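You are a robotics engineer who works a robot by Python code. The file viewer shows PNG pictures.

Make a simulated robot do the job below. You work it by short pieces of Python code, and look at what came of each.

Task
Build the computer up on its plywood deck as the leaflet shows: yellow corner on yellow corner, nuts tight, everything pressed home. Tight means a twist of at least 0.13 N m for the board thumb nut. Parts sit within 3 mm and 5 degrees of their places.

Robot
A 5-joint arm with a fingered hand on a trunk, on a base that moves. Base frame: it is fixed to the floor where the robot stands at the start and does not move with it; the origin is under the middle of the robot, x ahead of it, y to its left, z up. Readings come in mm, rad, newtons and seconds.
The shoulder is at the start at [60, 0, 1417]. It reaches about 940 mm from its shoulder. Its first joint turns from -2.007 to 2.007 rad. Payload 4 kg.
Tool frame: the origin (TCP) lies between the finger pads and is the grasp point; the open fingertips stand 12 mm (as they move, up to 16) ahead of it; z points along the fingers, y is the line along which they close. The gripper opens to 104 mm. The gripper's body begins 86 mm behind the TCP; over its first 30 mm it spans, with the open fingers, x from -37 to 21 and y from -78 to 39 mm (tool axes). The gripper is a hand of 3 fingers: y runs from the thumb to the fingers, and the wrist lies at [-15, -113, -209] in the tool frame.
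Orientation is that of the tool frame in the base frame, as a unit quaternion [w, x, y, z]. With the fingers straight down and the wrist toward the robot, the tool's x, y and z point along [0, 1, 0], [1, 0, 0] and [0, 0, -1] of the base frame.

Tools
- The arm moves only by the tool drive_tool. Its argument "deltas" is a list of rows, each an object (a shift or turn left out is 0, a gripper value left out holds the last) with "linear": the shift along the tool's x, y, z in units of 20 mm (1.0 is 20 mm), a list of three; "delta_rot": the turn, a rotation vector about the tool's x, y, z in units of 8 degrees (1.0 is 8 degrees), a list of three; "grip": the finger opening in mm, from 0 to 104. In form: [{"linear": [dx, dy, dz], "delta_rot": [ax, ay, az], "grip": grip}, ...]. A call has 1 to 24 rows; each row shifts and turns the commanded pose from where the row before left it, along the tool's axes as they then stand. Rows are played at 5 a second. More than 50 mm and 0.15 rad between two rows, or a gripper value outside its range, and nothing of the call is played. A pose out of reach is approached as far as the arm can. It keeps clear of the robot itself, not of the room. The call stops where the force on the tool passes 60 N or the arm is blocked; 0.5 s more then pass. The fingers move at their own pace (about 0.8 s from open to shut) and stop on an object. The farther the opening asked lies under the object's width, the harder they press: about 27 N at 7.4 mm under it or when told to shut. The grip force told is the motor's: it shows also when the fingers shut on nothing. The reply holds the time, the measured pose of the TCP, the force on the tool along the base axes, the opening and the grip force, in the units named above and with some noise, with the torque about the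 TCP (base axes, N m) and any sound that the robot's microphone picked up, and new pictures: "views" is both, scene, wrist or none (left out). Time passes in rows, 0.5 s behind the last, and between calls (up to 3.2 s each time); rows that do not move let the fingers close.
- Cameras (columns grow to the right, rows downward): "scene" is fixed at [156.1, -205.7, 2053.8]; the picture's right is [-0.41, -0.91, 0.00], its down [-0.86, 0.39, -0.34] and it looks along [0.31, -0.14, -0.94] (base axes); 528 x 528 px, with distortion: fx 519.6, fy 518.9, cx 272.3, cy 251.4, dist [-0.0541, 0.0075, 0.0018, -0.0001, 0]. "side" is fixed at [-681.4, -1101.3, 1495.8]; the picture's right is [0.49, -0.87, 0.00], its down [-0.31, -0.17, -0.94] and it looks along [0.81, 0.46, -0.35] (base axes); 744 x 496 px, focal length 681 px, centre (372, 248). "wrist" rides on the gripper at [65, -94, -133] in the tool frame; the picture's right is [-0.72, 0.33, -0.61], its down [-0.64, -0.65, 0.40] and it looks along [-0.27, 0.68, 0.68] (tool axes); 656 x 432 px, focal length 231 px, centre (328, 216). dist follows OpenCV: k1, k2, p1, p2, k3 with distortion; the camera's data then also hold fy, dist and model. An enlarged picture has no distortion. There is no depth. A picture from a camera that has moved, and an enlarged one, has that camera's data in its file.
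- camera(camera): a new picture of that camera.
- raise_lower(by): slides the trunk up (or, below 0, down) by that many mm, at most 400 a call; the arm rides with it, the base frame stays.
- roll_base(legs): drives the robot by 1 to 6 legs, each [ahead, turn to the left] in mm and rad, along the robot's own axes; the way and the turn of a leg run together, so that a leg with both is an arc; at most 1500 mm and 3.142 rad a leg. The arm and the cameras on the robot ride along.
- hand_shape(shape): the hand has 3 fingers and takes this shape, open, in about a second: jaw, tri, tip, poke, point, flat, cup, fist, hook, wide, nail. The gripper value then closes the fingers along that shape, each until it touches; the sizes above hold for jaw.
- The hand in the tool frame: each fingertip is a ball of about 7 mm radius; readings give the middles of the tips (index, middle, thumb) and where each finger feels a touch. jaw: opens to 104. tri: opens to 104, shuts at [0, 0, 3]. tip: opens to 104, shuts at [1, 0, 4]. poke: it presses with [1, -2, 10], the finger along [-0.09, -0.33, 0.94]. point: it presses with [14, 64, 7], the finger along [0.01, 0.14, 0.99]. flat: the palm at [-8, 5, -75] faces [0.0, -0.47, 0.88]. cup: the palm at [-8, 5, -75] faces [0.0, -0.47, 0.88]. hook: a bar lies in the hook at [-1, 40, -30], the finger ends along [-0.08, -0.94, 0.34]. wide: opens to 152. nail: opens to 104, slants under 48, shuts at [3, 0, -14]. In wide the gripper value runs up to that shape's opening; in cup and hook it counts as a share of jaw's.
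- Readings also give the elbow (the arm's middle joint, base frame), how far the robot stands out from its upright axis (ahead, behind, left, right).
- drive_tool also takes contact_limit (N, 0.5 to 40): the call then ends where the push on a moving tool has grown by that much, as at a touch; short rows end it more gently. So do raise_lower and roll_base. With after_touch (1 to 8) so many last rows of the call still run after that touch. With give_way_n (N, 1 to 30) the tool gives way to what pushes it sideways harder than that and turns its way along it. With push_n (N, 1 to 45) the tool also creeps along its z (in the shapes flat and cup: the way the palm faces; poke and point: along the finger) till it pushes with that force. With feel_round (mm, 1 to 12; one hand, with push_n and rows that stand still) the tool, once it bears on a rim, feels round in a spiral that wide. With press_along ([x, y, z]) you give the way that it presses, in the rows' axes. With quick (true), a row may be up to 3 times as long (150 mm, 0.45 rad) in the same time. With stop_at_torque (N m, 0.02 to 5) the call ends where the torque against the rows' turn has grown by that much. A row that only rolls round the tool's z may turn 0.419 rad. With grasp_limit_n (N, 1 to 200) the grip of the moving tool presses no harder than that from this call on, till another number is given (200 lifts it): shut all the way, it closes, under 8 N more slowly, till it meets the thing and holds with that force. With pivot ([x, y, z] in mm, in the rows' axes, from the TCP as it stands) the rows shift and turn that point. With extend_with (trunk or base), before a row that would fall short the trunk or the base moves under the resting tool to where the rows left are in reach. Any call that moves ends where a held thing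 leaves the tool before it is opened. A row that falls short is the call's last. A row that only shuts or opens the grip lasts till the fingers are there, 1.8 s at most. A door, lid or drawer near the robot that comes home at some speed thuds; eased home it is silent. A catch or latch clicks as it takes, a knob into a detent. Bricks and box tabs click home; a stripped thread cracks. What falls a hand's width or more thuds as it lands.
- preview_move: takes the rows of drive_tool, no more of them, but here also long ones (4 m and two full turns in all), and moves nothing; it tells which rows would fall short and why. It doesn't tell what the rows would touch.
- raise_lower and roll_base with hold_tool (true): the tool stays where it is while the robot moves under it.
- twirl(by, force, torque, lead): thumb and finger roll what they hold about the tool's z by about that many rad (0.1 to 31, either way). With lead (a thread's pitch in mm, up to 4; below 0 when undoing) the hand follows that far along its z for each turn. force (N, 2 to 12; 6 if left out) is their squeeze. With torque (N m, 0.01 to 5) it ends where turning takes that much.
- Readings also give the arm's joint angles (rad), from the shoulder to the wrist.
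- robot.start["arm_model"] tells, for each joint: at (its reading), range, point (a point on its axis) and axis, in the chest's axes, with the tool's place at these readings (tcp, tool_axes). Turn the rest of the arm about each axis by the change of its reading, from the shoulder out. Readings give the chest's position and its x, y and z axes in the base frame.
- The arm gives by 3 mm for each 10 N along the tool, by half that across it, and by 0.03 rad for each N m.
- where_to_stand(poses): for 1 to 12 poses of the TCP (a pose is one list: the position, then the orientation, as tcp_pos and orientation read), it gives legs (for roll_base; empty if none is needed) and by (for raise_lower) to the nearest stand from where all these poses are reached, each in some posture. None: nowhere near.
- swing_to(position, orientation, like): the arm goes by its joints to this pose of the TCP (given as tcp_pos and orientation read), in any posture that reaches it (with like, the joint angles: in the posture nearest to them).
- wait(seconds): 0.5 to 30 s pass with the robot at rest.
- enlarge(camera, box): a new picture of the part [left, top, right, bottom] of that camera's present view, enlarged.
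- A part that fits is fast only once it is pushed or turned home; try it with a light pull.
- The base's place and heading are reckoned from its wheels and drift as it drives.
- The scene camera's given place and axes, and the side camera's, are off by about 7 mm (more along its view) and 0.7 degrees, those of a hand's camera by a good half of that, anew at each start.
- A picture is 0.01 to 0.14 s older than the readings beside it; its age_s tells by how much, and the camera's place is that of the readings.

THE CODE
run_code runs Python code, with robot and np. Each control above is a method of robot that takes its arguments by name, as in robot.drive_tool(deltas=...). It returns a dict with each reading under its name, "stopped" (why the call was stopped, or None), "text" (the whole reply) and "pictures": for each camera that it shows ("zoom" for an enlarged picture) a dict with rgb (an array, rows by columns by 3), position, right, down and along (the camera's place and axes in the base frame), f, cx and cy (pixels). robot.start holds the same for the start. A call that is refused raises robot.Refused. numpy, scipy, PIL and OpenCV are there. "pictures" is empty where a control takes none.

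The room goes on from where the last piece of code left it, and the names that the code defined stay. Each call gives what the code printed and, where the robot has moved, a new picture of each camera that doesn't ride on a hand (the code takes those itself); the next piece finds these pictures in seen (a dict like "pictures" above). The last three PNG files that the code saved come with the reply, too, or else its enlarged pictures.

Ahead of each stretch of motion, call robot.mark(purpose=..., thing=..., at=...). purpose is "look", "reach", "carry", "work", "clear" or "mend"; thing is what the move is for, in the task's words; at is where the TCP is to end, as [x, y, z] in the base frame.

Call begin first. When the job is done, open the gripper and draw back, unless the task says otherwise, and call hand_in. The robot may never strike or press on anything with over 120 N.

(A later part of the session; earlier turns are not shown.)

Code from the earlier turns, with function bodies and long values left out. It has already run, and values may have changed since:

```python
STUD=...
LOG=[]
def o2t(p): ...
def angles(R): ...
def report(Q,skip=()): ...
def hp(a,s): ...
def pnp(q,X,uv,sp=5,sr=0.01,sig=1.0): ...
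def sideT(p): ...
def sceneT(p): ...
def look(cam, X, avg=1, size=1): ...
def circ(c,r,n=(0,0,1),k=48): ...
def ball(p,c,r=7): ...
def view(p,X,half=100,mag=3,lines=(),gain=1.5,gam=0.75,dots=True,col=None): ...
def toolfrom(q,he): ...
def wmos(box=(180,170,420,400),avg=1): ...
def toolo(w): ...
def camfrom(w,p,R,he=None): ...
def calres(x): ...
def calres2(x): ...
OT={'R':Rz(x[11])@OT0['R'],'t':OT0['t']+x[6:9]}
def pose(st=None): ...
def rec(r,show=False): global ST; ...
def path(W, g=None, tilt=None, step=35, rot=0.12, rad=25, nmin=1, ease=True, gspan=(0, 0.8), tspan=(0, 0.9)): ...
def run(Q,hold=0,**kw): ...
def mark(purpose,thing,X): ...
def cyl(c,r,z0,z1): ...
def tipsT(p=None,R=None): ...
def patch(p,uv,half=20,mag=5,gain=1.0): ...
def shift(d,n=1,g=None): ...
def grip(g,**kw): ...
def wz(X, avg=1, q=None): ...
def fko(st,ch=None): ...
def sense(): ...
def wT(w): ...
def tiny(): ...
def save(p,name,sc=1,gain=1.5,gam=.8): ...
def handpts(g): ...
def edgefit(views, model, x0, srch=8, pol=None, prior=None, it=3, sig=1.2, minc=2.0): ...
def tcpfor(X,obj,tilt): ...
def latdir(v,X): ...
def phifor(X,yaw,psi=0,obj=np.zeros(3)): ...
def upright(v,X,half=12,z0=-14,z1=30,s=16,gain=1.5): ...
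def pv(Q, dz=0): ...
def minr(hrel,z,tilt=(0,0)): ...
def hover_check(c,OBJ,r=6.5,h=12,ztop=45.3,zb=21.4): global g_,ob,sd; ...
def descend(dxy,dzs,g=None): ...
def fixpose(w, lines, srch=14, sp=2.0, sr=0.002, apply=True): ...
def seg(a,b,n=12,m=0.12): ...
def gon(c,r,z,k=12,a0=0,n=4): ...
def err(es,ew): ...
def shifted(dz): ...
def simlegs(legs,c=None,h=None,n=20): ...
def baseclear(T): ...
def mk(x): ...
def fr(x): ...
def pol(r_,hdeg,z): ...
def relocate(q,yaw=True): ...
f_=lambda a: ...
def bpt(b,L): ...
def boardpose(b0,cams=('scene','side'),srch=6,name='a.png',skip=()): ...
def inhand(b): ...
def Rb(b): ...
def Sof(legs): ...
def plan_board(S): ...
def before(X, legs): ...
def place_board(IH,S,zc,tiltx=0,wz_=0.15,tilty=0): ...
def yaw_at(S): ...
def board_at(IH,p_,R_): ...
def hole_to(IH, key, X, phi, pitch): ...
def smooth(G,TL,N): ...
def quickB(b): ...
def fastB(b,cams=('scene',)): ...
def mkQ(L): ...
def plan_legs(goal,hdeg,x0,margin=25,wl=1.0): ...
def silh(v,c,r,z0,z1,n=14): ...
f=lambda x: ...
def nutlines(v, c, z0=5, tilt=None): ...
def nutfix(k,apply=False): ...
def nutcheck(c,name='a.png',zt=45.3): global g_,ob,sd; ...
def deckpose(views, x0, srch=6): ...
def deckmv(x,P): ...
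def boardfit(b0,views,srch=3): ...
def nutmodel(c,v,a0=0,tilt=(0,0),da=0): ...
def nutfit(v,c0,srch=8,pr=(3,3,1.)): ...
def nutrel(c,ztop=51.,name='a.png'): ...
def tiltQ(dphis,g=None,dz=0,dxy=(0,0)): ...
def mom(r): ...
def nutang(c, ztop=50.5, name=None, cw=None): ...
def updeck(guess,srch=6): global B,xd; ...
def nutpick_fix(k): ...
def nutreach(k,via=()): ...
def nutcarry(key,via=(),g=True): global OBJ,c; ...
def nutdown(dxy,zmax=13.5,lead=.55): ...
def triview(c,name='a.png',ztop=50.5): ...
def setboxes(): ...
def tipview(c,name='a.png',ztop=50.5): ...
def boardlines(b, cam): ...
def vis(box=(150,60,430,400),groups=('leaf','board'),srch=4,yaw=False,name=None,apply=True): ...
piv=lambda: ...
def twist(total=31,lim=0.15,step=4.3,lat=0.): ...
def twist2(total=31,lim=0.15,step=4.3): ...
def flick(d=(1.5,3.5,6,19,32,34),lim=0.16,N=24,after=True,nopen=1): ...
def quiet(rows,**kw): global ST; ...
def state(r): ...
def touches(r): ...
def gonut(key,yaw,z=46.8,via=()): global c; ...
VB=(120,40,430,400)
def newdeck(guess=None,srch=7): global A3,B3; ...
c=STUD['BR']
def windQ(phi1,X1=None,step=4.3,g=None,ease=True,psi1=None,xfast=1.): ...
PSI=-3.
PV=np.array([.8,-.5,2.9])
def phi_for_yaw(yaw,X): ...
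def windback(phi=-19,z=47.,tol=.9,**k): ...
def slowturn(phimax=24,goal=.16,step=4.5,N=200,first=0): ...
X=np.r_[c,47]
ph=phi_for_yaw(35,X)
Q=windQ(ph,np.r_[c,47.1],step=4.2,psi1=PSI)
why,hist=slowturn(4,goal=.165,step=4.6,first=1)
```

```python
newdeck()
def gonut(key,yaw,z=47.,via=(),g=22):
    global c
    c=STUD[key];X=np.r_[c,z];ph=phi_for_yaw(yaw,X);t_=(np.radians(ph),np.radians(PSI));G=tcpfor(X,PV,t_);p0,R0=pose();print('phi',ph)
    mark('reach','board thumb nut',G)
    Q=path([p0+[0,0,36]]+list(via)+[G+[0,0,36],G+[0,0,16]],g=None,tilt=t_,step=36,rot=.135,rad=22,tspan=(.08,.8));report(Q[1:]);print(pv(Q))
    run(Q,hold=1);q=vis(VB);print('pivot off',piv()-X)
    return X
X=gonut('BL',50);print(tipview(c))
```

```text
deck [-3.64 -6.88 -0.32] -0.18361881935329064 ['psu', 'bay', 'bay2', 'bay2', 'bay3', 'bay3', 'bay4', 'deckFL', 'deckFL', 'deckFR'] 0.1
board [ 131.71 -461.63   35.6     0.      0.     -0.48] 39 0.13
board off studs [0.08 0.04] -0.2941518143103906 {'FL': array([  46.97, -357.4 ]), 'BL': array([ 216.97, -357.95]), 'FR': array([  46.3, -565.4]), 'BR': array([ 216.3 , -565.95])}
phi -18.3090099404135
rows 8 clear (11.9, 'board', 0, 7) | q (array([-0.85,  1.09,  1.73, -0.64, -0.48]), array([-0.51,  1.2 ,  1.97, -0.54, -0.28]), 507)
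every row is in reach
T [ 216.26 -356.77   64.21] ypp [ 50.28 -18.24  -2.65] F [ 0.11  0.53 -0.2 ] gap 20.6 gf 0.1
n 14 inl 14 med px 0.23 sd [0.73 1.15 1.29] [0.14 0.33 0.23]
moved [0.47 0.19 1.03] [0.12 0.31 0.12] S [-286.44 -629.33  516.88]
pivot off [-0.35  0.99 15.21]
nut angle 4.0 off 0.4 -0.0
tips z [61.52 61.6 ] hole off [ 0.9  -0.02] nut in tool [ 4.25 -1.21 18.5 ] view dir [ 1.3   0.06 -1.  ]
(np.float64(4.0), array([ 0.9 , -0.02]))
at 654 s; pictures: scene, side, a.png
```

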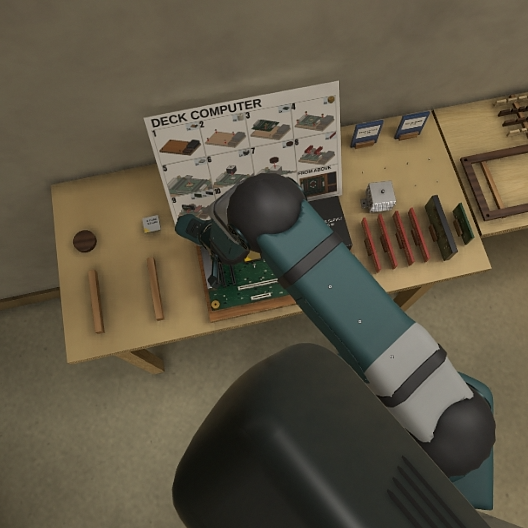

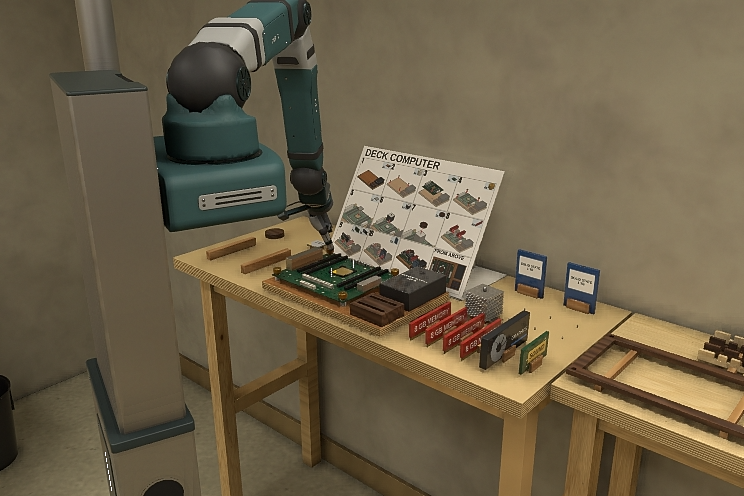

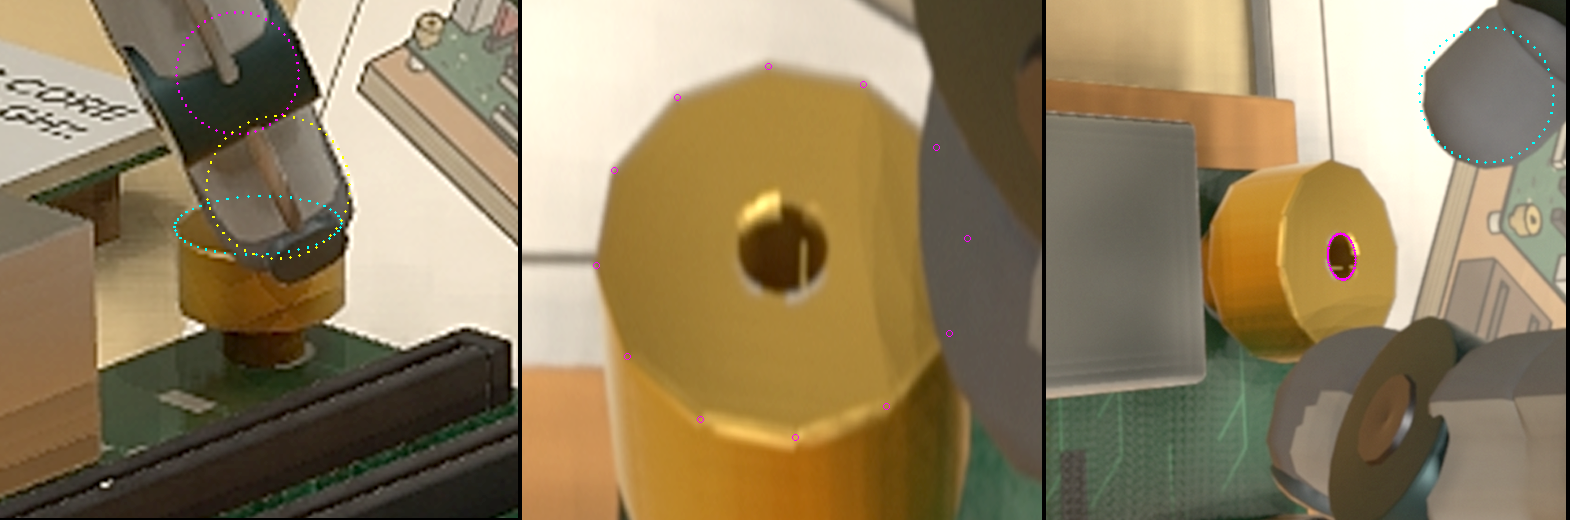

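```python
q=vis((150,0,640,432),name='w.png');print('pivot off',piv()-X);print(tipview(c))
```

```text
n 40 inl 40 med px 0.38 sd [0.12 0.22 0.34] [0.04 0.07 0.04]
moved [-0.15 -0.02 -0.1 ] [0.09 0.22 0.15] S [-286.59 -629.35  516.78]
pivot off [-0.51  0.98 15.12]
nut angle 4.0 off 0.2 -0.0
tips z [61.43 61.5 ] hole off [ 0.59 -0.05] nut in tool [ 4.32 -1.32 18.37] view dir [ 1.3   0.06 -1.  ]
(np.float64(4.0), array([ 0.59, -0.05]))
at 654 s; pictures: w.png, a.png
```

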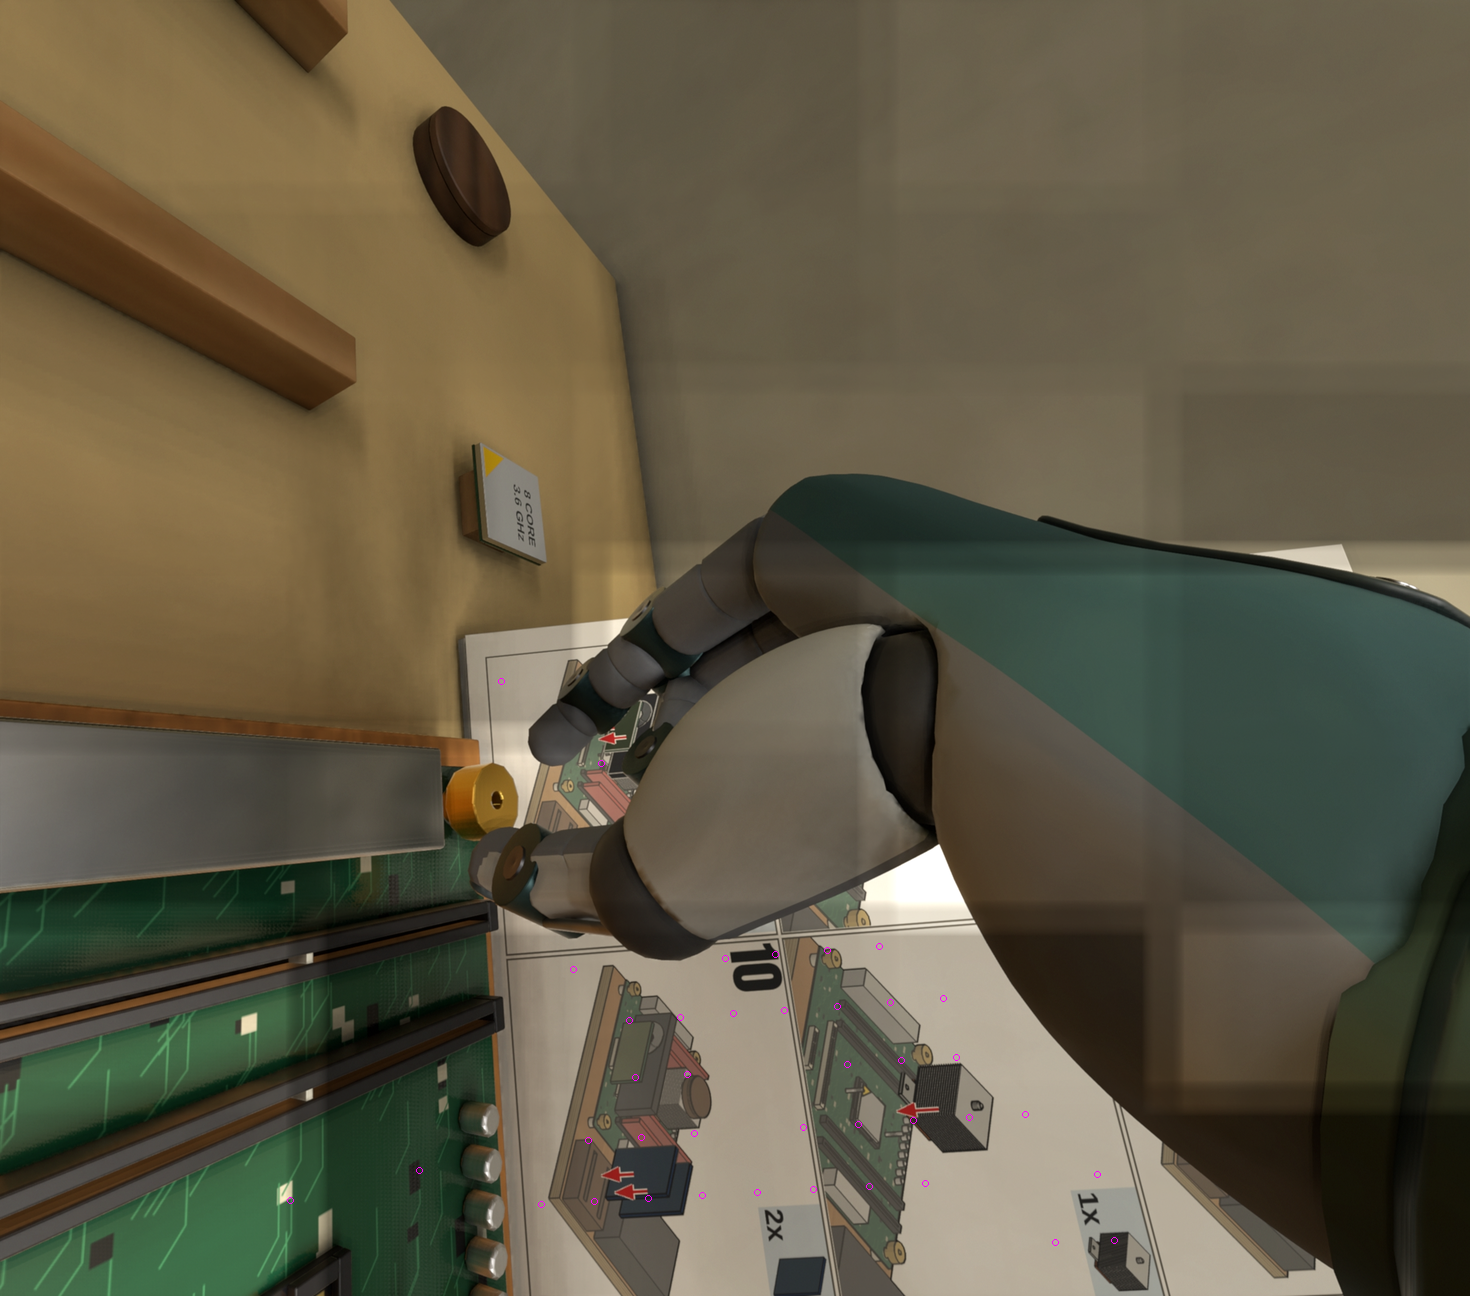

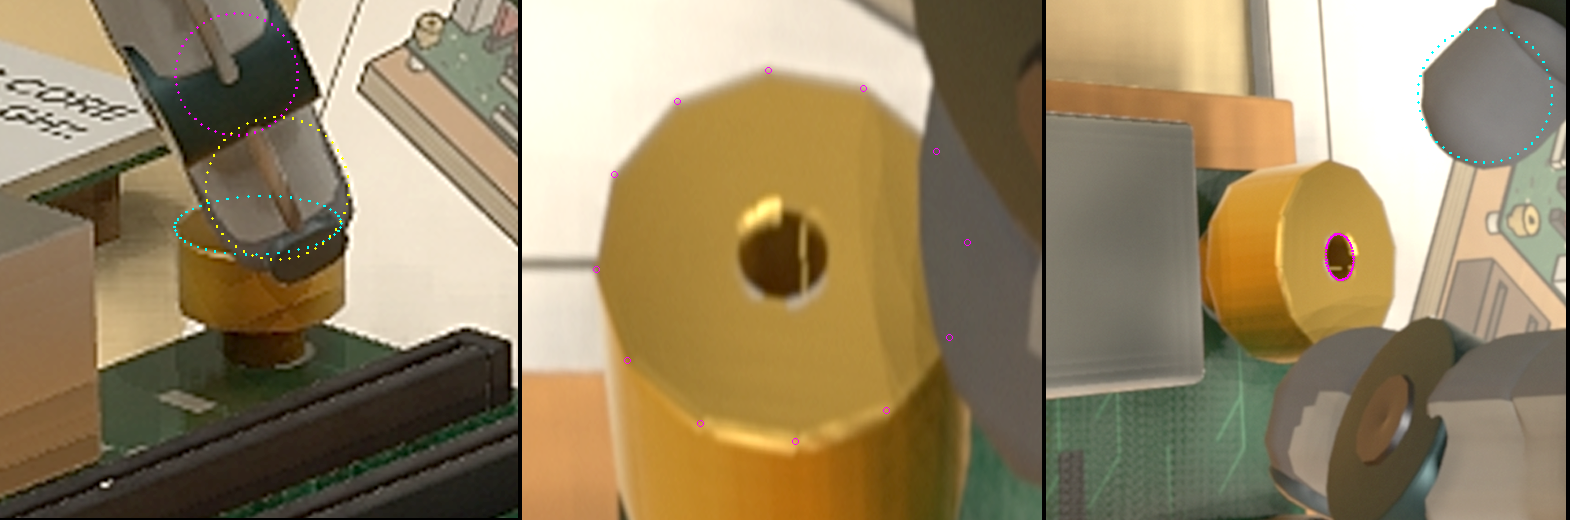

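```python
VB2=(150,0,500,432)
d_=X-piv();Q=shift(np.r_[d_[:2],d_[2]*.45],1)+shift(np.r_[d_[:2],d_[2]*.85],1)+shift(d_,1)
run(Q,hold=1);q=vis(VB2);print('pivot off',piv()-X);print(tipview(c))
```

```text
T [ 216.97 -359.07   50.56] ypp [ 50.09 -18.28  -2.63] F [-0.18 -0.13  0.7 ] gap 20.6 gf 0.1
n 31 inl 31 med px 0.28 sd [0.17 0.22 0.44] [0.04 0.1  0.05]
moved [0.07 0.34 0.19] [0.09 0.18 0.24] S [-286.6  -629.05  516.97]
pivot off [-0.03 -1.15  0.72]
nut angle 5.0 off -0.0 -0.0
tips z [47.03 47.11] hole off [-0. -0.] nut in tool [1.94 0.34 4.07] view dir [ 1.5   0.09 -1.  ]
(np.float64(5.0), array([-0., -0.]))
at 655 s; pictures: scene, side, a.png
```

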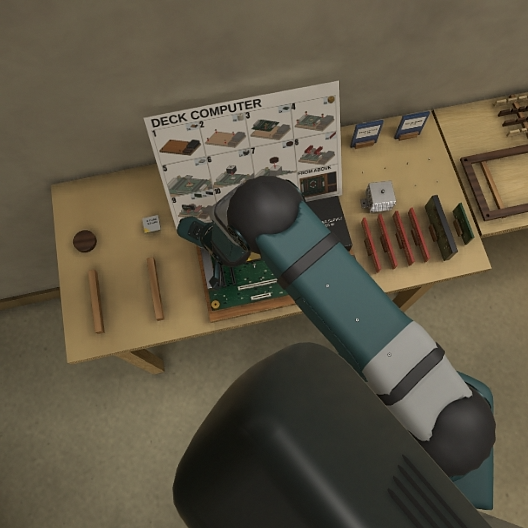

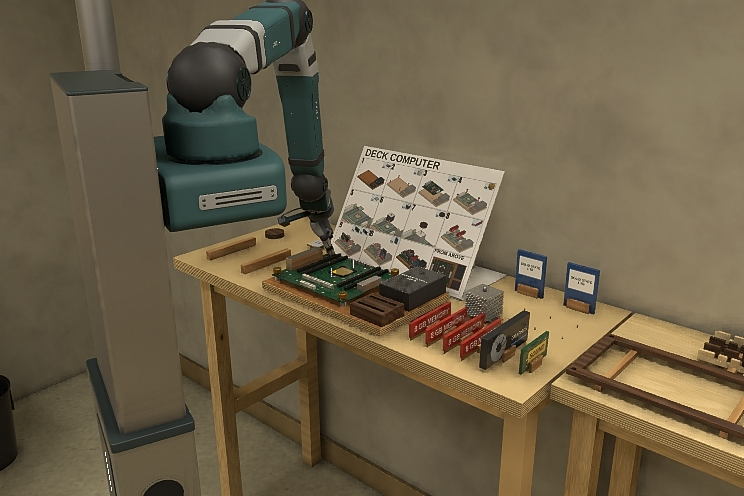

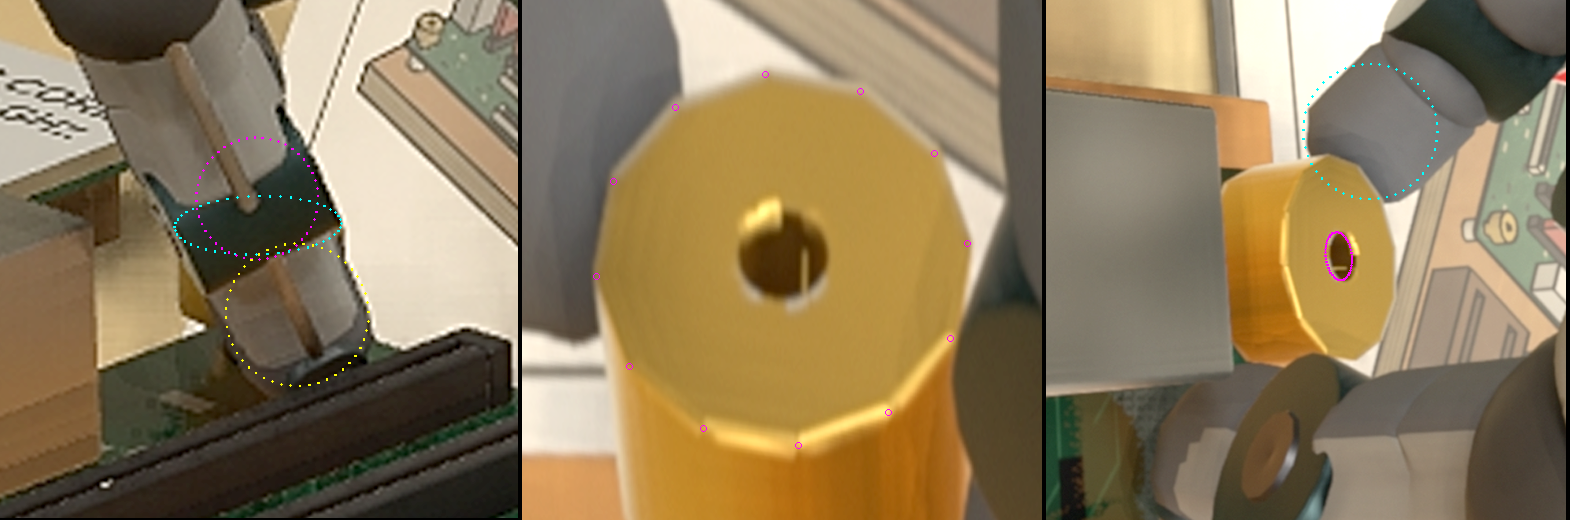

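```python
mark('work','board thumb nut',pose()[0])
run(shift((X-piv())*[.8,.8,.6],1),hold=1);q=vis(VB2);print('pivot off',piv()-X)
if np.linalg.norm((piv()-X)[:2])<.9:
    why,hist=slowturn(29,goal=.16,step=4.6,first=2);print(np.round(hist,3))
    q=vis(VB2)
print(tipview(c))
```

```text
T [ 217.7  -357.07   50.53] ypp [ 50.21 -18.3   -2.69] F [-0.18 -0.13 -0.5 ] gap 20.6 gf 0.1
n 31 inl 31 med px 0.24 sd [0.18 0.28 0.47] [0.05 0.1  0.06]
moved [-0.2  -0.13 -0.33] [0.08 0.33 0.12] S [-286.7  -629.09  516.64]
pivot off [0.42 0.38 0.18]
t 657.2 yaw/phi [ 50.2 -18.3] Mz -0.03 Mc 0.01 F lat/along/z [-1.7 -1.3  0.9] idx [0.5, 12.2, 3.7] thb [-0.8, -12.7, 2.8] gf 27.4 
      touch [0.6, 8.9, 3.8] [0.4, -9.0, 3.1]
t 658.7 yaw/phi [38.8 -9. ] Mz 0.109 Mc -0.02 F lat/along/z [ 0.3 -2.2 -0.5] idx [2.5, 12.2, 4.5] thb [-3.1, -13.3, 3.1] gf 27.4 
      touch [0.0, 9.4, 3.8] [-1.0, -8.9, 3.3]
t 659.9 yaw/phi [26.5  0.3] Mz 0.129 Mc 0.03 F lat/along/z [-1.2 -0.6 -1.8] idx [2.5, 12.2, 4.5] thb [-3.1, -13.3, 3.1] gf 26.9 
      touch [-0.3, 8.4, 2.8] [-1.1, -9.0, 3.1]
t 660.7 yaw/phi [20.6  4.6] Mz 0.108 Mc -0.02 F lat/along/z [-2.  -1.1 -0.2] idx [2.5, 12.2, 4.5] thb [-1.6, -14.2, 2.7] gf 27.0 
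      touch [0.3, 8.9, 2.5] [0.2, -9.2, 3.4]
t 661.4 yaw/phi [14.7  9.2] Mz 0.149 Mc -0.05 F lat/along/z [-4.5  0.1  0.1] idx [2.5, 12.2, 4.5] thb [1.3, -14.0, 3.7] gf 26.9 
      touch [0.9, 9.0, 2.5] [2.5, -9.5, 2.7]
t 662.7 yaw/phi [14.5  9.2] Mz 0.06 Mc 0.02 F lat/along/z [-0.5  0.3  1.3] idx [0.6, 17.3, 4.4] thb [0.8, -18.9, 2.9] gf 0.1 
drift
[-0.03  0.11  0.13  0.11  0.15]
n 25 inl 24 med px 0.42 sd [0.2  0.24 0.31] [0.04 0.09 0.05]
moved [0.32 0.07 0.1 ] [0.22 0.1  0.19] S [-286.52 -629.21  516.74]
nut angle 3.0 off 0.6 -0.0
tips z [46.85 46.52] hole off [ 0.44 -0.06] nut in tool [ 1.79 -1.17  4.2 ] view dir [ 0.81 -0.14 -1.  ]
(np.float64(3.0), array([ 0.44, -0.06]))
at 663 s; pictures: scene, side, a.png
```

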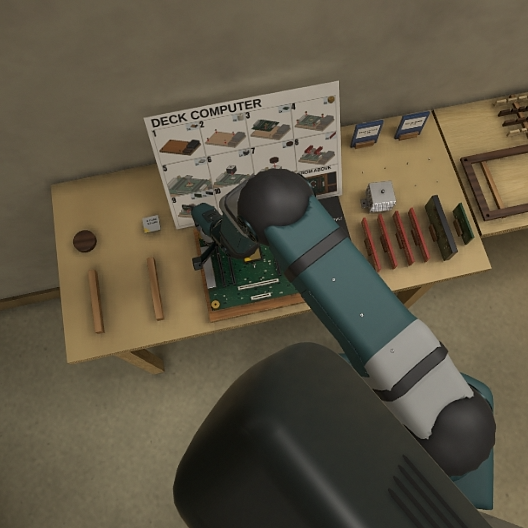

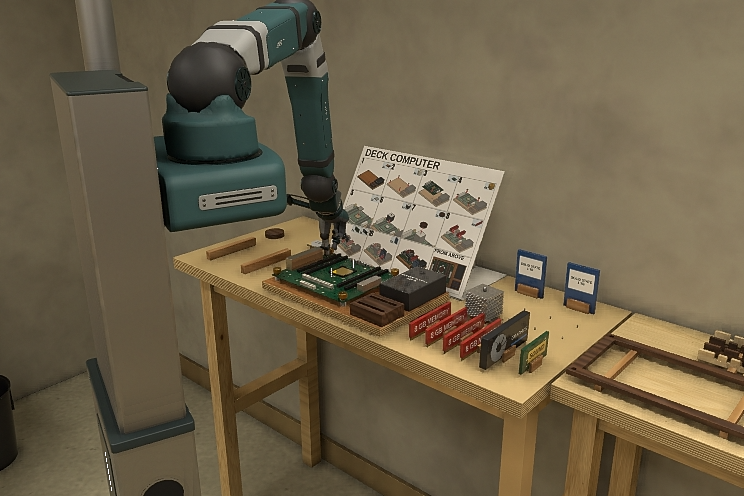

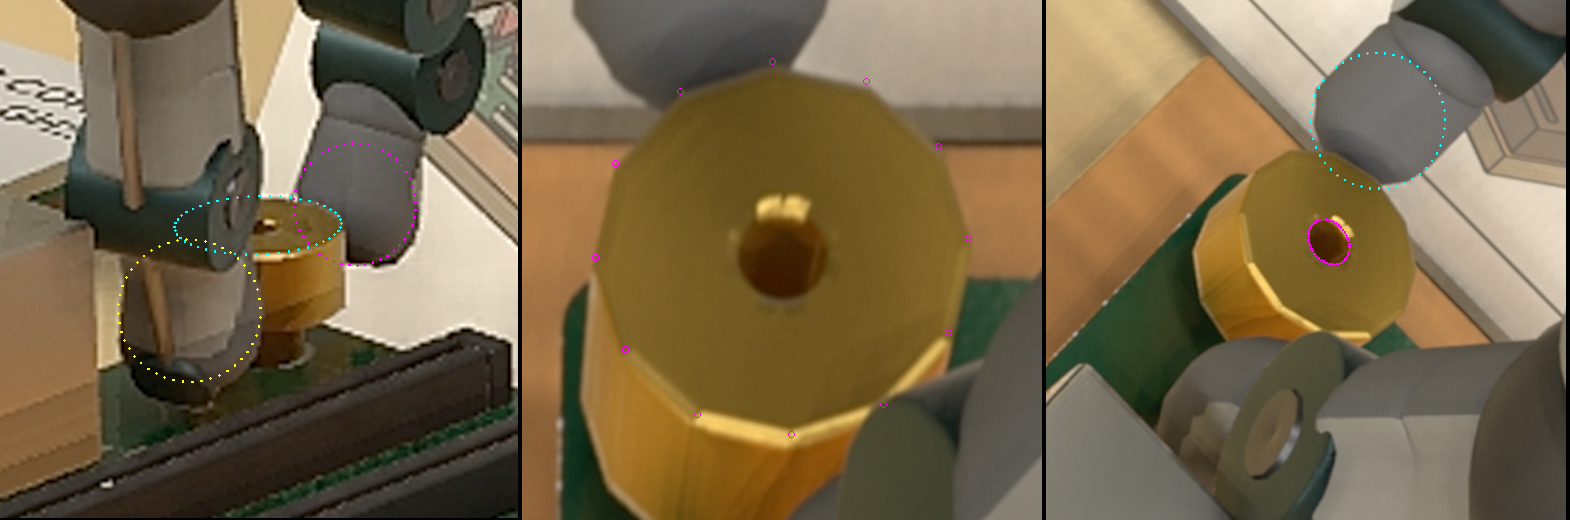

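```python
VB=VB2
ph=phi_for_yaw(18,np.r_[c,47]);print(ph)
windback(ph,47.1);print(tipview(c))
```

```text
6.558817516350761
T [ 217.86 -358.52   50.6 ] ypp [17.82  6.74 -2.65] F [ 1.26 -0.79  2.4 ] gap 21.6 gf 0.2
   M [0.01 0.07 0.  ] tips [0.6, 17.3, 4.4] [-0.9, -18.3, 2.8] pivot [ 217.16 -357.56   47.79]
n 26 inl 26 med px 0.43 sd [0.21 0.27 0.32] [0.04 0.09 0.06]
moved [-0.3  -0.28 -0.26] [0.2  0.16 0.21] S [-286.82 -629.43  516.48]
pivot off [-0.11  0.11  0.43]
nut angle 2.0 off 0.2 -0.0
tips z [46.84 46.61] hole off [ 0.46 -0.09] nut in tool [ 0.29 -0.08  4.1 ] view dir [ 0.85 -0.15 -1.  ]
(np.float64(2.0), array([ 0.46, -0.09]))
at 664 s; pictures: scene, side, a.png
```

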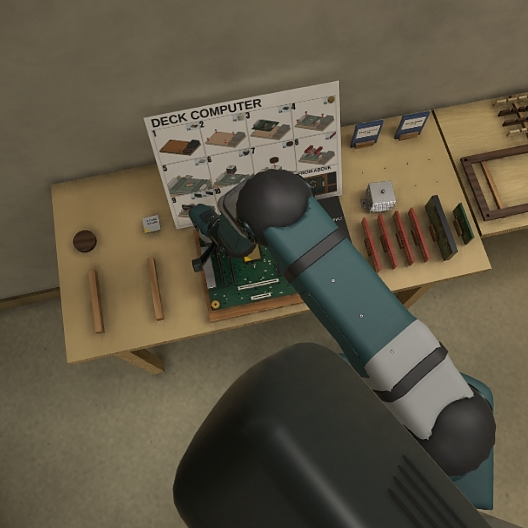

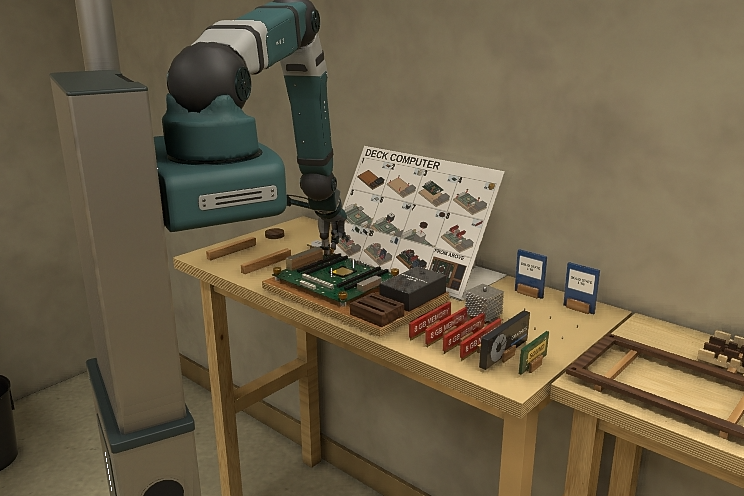

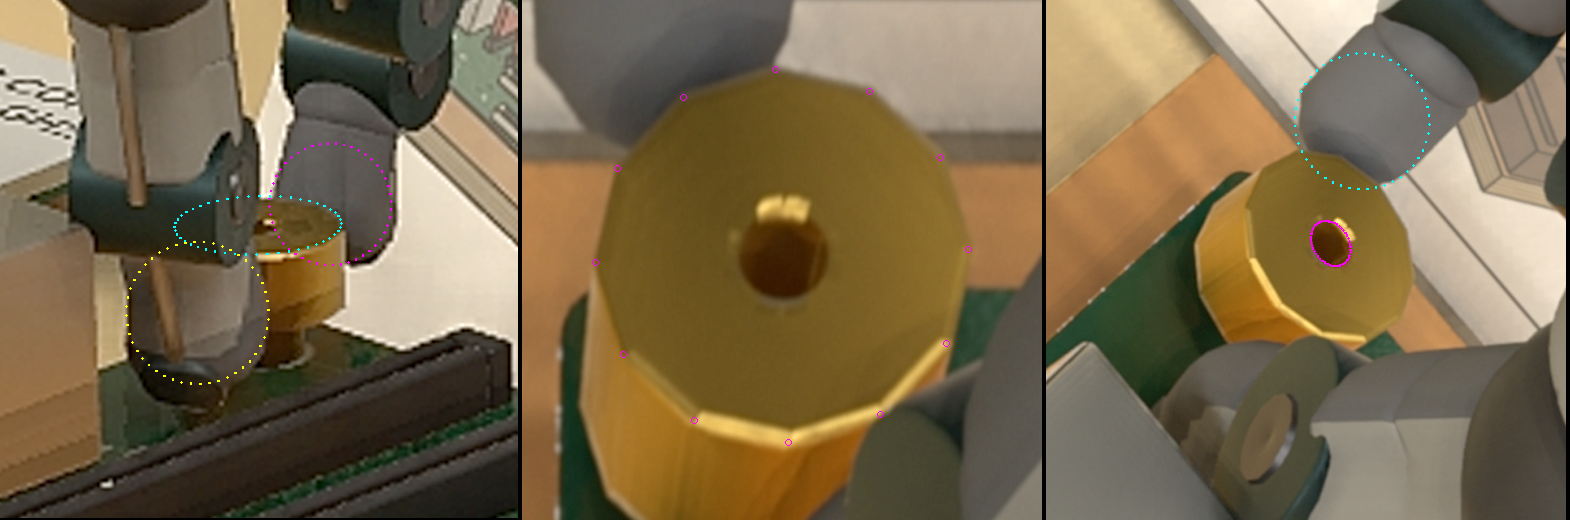

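```python
why,hist=slowturn(30,goal=.168,step=4.6,first=0);print(np.round(hist,3))
q=vis(VB2)
print(tipview(c))
```

```text
t 664.8 yaw/phi [17.8  6.8] Mz -0.011 Mc 0.02 F lat/along/z [-1.  -0.8  0.5] idx [0.6, 12.8, 4.6] thb [-1.0, -13.1, 2.2] gf 27.4 
      touch [1.3, 9.3, 3.3] [-1.0, -8.1, 2.5]
t 665.5 yaw/phi [12.2 11.1] Mz -0.001 Mc -0.02 F lat/along/z [ 1.2 -0.8 -0.2] idx [1.6, 12.1, 4.1] thb [-1.6, -13.1, 1.8] gf 26.9 
      touch [1.3, 8.7, 3.8] [-0.7, -8.5, 3.2]
t 666.3 yaw/phi [ 6.6 15.9] Mz 0.078 Mc 0.01 F lat/along/z [ 2.  -1.9 -0.2] idx [1.6, 12.1, 4.1] thb [-2.7, -13.5, 1.9] gf 27.4 
      touch [1.1, 8.9, 3.2] [-0.9, -9.0, 3.3]
t 667.0 yaw/phi [ 1.7 20.4] Mz 0.129 Mc -0.04 F lat/along/z [ 2.1 -0.8  0.3] idx [2.2, 14.0, 4.0] thb [-2.5, -12.7, 2.1] gf 27.0 
      touch [0.9, 10.4, 3.8] [-0.9, -8.5, 2.7]
t 667.7 yaw/phi [-3.1 25.2] Mz 0.03 Mc -0.01 F lat/along/z [ 2.3 -0.2  0.1] idx [1.5, 11.4, 3.2] thb [-3.9, -10.7, 1.5] gf 27.5 
      touch [0.9, 8.7, 2.9] [-2.8, -7.8, 1.9]
t 669.0 yaw/phi [-3.1 25.1] Mz 0.076 Mc -0.11 F lat/along/z [-0.5  3.3  2.6] idx [1.2, 18.8, 3.3] thb [-1.4, -17.9, 1.4] gf 0.1 
slipped
[-0.01 -0.    0.08  0.13  0.03]
n 46 inl 42 med px 0.42 sd [0.13 0.35 0.31] [0.05 0.08 0.08]
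moved [-0.27 -1.19  0.53] [ 0.21 -0.03  0.19] S [-288.47 -632.26  516.11]
nut angle 29.0 off 0.4 -0.2
tips z [51.11 50.17] hole off [ 0.34 -0.17] nut in tool [-1.66 -0.04  6.39] view dir [ 0.69 -0.08 -1.  ]
(np.float64(29.0), array([ 0.34, -0.17]))
at 669 s; pictures: scene, side, a.png
```

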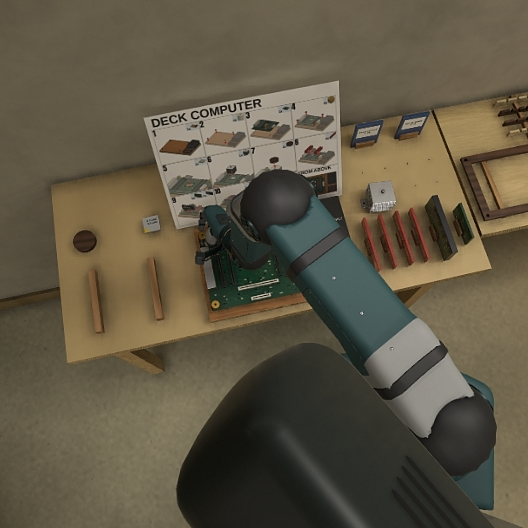

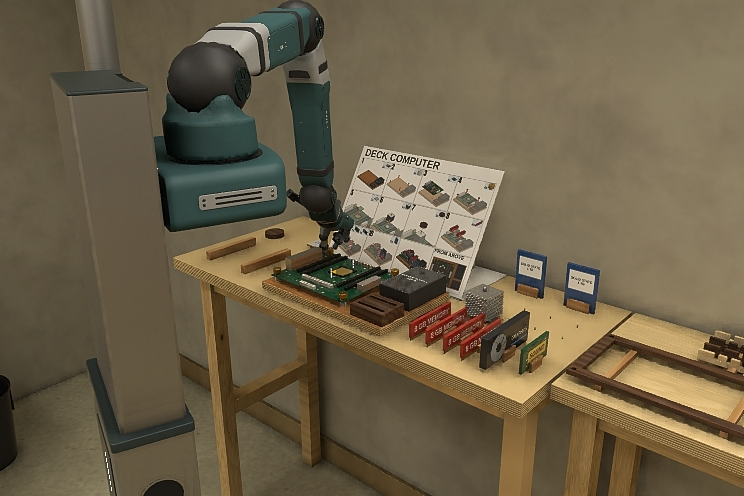

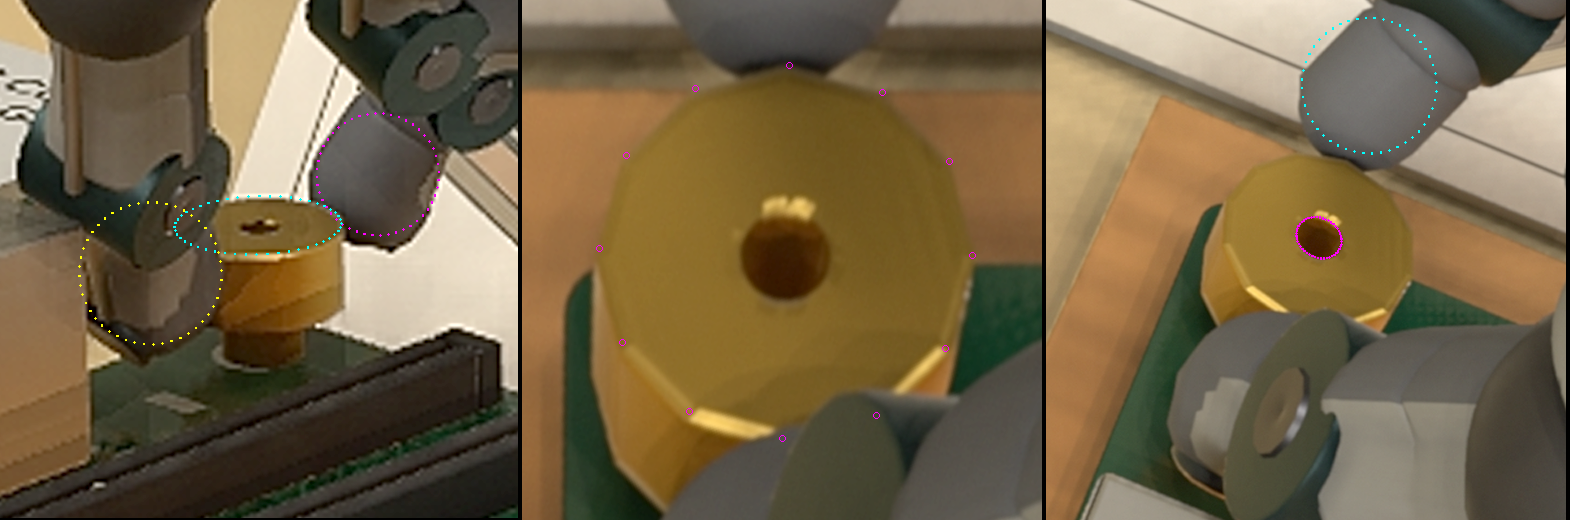

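```python
def showlog(t0):
  for r in LOG:
    if r['time_s']>t0:
        p_,R_=fko(r);p_=o2t(p_);R_=OT['R']@R_
        F=OT['R']@np.array(r['force']);M=OT['R']@np.array(r['moment']);y=np.r_[R_[:2,1],0];y/=np.linalg.norm(y);l=np.array([-y[1],y[0],0]);t=r['fingertips']
        M=M-np.cross(R_@PV,F)/1000;T_=touches(r)
        print(r['time_s'],(p_+R_@PV).round(1),o2t(r['tcp_pos']).round(1),np.degrees(angles(R_)).round(1),'Mz',M[2].round(3),np.round([F@l,F@y,F[2]],1),t[0],t[2],T_[0] if T_ else None,T_[2] if T_ else None,r['chest position'],r['trunk travel'] if 'trunk travel' in r else '')
showlog(655); print(ST['text'])
```

```text
655.3 [ 216.5 -360.6   47.8] [ 215.9 -359.    50. ] [ 50.1 -18.3  -2.6] Mz 0.04 [ 0.1 -0.2  0.7] [0.6, 18.1, 4.6] [-0.9, -19.2, 3.2] None None [32.8, -372.9, 1376.6] 
655.9 [ 217.1 -359.    47.5] [ 216.7 -357.2   50.4] [ 50.2 -18.3  -2.7] Mz 0.01 [ 0.1 -0.2 -0.5] [0.6, 18.1, 4.6] [-0.9, -19.2, 3.2] None None [32.9, -372.8, 1376.6] 
657.2 [ 217.1 -359.1   47.2] [ 216.6 -357.6   50. ] [ 50.2 -18.3  -2.7] Mz -0.03 [-1.7 -1.3  0.9] [0.5, 12.2, 3.7] [-0.8, -12.7, 2.8] [0.6, 8.9, 3.8] [0.4, -9.0, 3.1] [32.9, -373.0, 1376.6] 
658.7 [ 216.9 -358.6   47.6] [ 216.7 -357.6   50.1] [38.8 -9.  -2.9] Mz 0.109 [ 0.3 -2.2 -0.5] [2.5, 12.2, 4.5] [-3.1, -13.3, 3.1] [0.0, 9.4, 3.8] [-1.0, -8.9, 3.3] [32.9, -372.9, 1376.6] 
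659.9 [ 216.9 -358.8   47.5] [ 216.6 -359.6   50.8] [26.5  0.3 -2.7] Mz 0.129 [-1.2 -0.6 -1.8] [2.5, 12.2, 4.5] [-3.1, -13.3, 3.1] [-0.3, 8.4, 2.8] [-1.1, -9.0, 3.1] [33.0, -372.9, 1376.5] 
660.7 [ 217.1 -359.7   46.9] [ 217.1 -359.4   50.1] [20.6  4.6 -2.9] Mz 0.108 [-2.  -1.1 -0.2] [2.5, 12.2, 4.5] [-1.6, -14.2, 2.7] [0.3, 8.9, 2.5] [0.2, -9.2, 3.4] [32.7, -373.0, 1376.6] 
661.4 [ 217.4 -359.5   47.8] [ 216.  -359.6   49.9] [14.7  9.2 -3. ] Mz 0.149 [-4.5  0.1  0.1] [2.5, 12.2, 4.5] [1.3, -14.0, 3.7] [0.9, 9.0, 2.5] [2.5, -9.5, 2.7] [32.9, -373.2, 1376.6] 
662.7 [ 217.7 -360.5   47.7] [ 217.6 -360.3   50.4] [14.5  9.2 -2.9] Mz 0.06 [-0.5  0.3  1.3] [0.6, 17.3, 4.4] [0.8, -18.9, 2.9] None None [32.8, -373.0, 1376.6] 
663.6 [ 216.6 -359.    48.1] [ 215.7 -358.7   51. ] [17.8  6.7 -2.6] Mz 0.001 [-1.1  1.   2.4] [0.6, 17.3, 4.4] [-0.9, -18.3, 2.8] None None [32.8, -372.9, 1376.6] 
664.8 [ 216.6 -358.9   47.5] [ 216.5 -358.7   50. ] [17.8  6.8 -2.8] Mz -0.011 [-1.  -0.8  0.5] [0.6, 12.8, 4.6] [-1.0, -13.1, 2.2] [1.3, 9.3, 3.3] [-1.0, -8.1, 2.5] [32.8, -372.7, 1376.6] 
665.5 [ 216.2 -359.4   46.9] [ 216.6 -358.8   50. ] [12.2 11.1 -2.8] Mz -0.001 [ 1.2 -0.8 -0.2] [1.6, 12.1, 4.1] [-1.6, -13.1, 1.8] [1.3, 8.7, 3.8] [-0.7, -8.5, 3.2] [33.1, -372.8, 1376.6] 
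666.3 [ 217.5 -359.3   47.7] [ 216.6 -359.    50.2] [ 6.6 15.9 -3. ] Mz 0.078 [ 2.  -1.9 -0.2] [1.6, 12.1, 4.1] [-2.7, -13.5, 1.9] [1.1, 8.9, 3.2] [-0.9, -9.0, 3.3] [31.2, -373.7, 1376.8] 
667.0 [ 216.2 -358.9   47.4] [ 216.2 -359.1   49.2] [ 1.7 20.4 -2.9] Mz 0.129 [ 2.1 -0.8  0.3] [2.2, 14.0, 4.0] [-2.5, -12.7, 2.1] [0.9, 10.4, 3.8] [-0.9, -8.5, 2.7] [31.5, -373.9, 1376.8] 
667.7 [ 216.3 -358.7   47.5] [ 216.5 -358.7   49.3] [-3.1 25.2 -2.8] Mz 0.03 [ 2.3 -0.2  0.1] [1.5, 11.4, 3.2] [-3.9, -10.7, 1.5] [0.9, 8.7, 2.9] [-2.8, -7.8, 1.9] [31.6, -373.8, 1376.8] 
669.0 [ 216.7 -357.3   50.5] [ 216.1 -360.    53.4] [-3.1 25.1 -2.4] Mz 0.076 [-0.5  3.3  2.6] [1.2, 18.8, 3.3] [-1.4, -17.9, 1.4] None None [31.4, -375.1, 1375.7] 
time_s: 669.0
tcp_pos: [628.0, -226.6, 913.0]
orientation: [-0.119, 0.762, 0.609, 0.183]
force: [3.1, -1.2, 2.6]
mean force: [1.13, -0.87, 4.06]
moment: [-0.05, 0.27, 0.07]
finger_gap: 22.3
grip_force: 0.1
shape: tip
fingertips: [[1.2, 18.8, 3.3], [-8.4, -3.6, -50.2], [-1.4, -17.9, 1.4]]
joint angles: [-0.787, 1.279, 0.0, 1.738, 0.0, -0.675, 0.632]
elbow: [408.6, -318.0, 1437.9]
joints allow a turn about the tool's z of: [0.0, 0.0]
trunk travel left (down, up): [-890.0, 100.0]
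robot x, y, heading: [32.8, -375.2, -0.528]
stands out: [494.0, 286.0, 445.0, 326.0]
chest position: [31.4, -375.1, 1375.7]
chest axes: [[0.8645, -0.5027, 0.0001], [0.5027, 0.8645, 0.0004], [-0.0003, -0.0003, 1.0]]
at 669 s; pictures: none, as the robot has not moved
```

```python
ph=phi_for_yaw(59,np.r_[c,47]);print(ph)
Q=windQ(ph,np.r_[c,47.1],step=4.2,psi1=PSI);report(Q);print(pv(Q))
mark('work','board thumb nut',Q[-1][0])
windback(ph,47.1,tol=1.2);newdeck();print(tipview(c))
```

```text
-26.843760688048267
rows 14 clear (-3.7, 'board', 8, 13) | q (array([-0.86,  1.24,  1.67, -0.66, -0.66]), array([-0.79,  1.27,  1.73, -0.46,  0.58]), 522)
every row is in reach
T [ 216.84 -361.18   49.54] ypp [ 59.02 -27.26  -3.08] F [-0.46  1.44  1.4 ] gap 21.3 gf 0.0
   M [-0.04  0.07 -0.02] tips [0.2, 18.5, 3.9] [0.5, -17.7, 3.0] pivot [ 217.19 -361.79   46.57]
n 30 inl 30 med px 0.32 sd [0.14 0.24 0.48] [0.05 0.1  0.05]
moved [-0.49  1.49 -0.77] [0.07 0.26 0.15] S [-289.48 -630.13  516.44]
pivot off [-0.26 -2.35 -1.3 ]
T [ 216.27 -357.96   48.74] ypp [ 59.18 -27.2   -2.98] F [0.1  1.14 0.3 ] gap 21.5 gf 0.0
n 30 inl 30 med px 0.31 sd [0.14 0.24 0.49] [0.05 0.1  0.05]
moved [ 0.4  -0.57  0.1 ] [0.06 0.25 0.12] S [-288.72 -630.65  516.54]
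pivot off [ 0.05 -1.19 -1.22]
deck [-3.61 -6.87 -0.34] -0.19274439368652013 ['psu', 'psu', 'bay', 'bay2', 'bay3', 'bay4', 'deckFL', 'deckFL', 'deckFR'] 0.1
board [ 131.62 -461.81   35.6     0.      0.     -0.53] 25 0.23
board off studs [-0.06 -0.13] -0.33510521744059224 {'FL': array([  47.02, -357.39]), 'BL': array([ 217.02, -357.96]), 'FR': array([  46.32, -565.39]), 'BR': array([ 216.32, -565.96])}
nut angle 29.0 off -0.4 -0.0
tips z [46.25 45.18] hole off [0.63 0.05] nut in tool [0.76 0.88 2.53] view dir [ 2.02  0.3  -1.  ]
(np.float64(29.0), array([0.63, 0.05]))
at 673 s; pictures: scene, side, a.png
```

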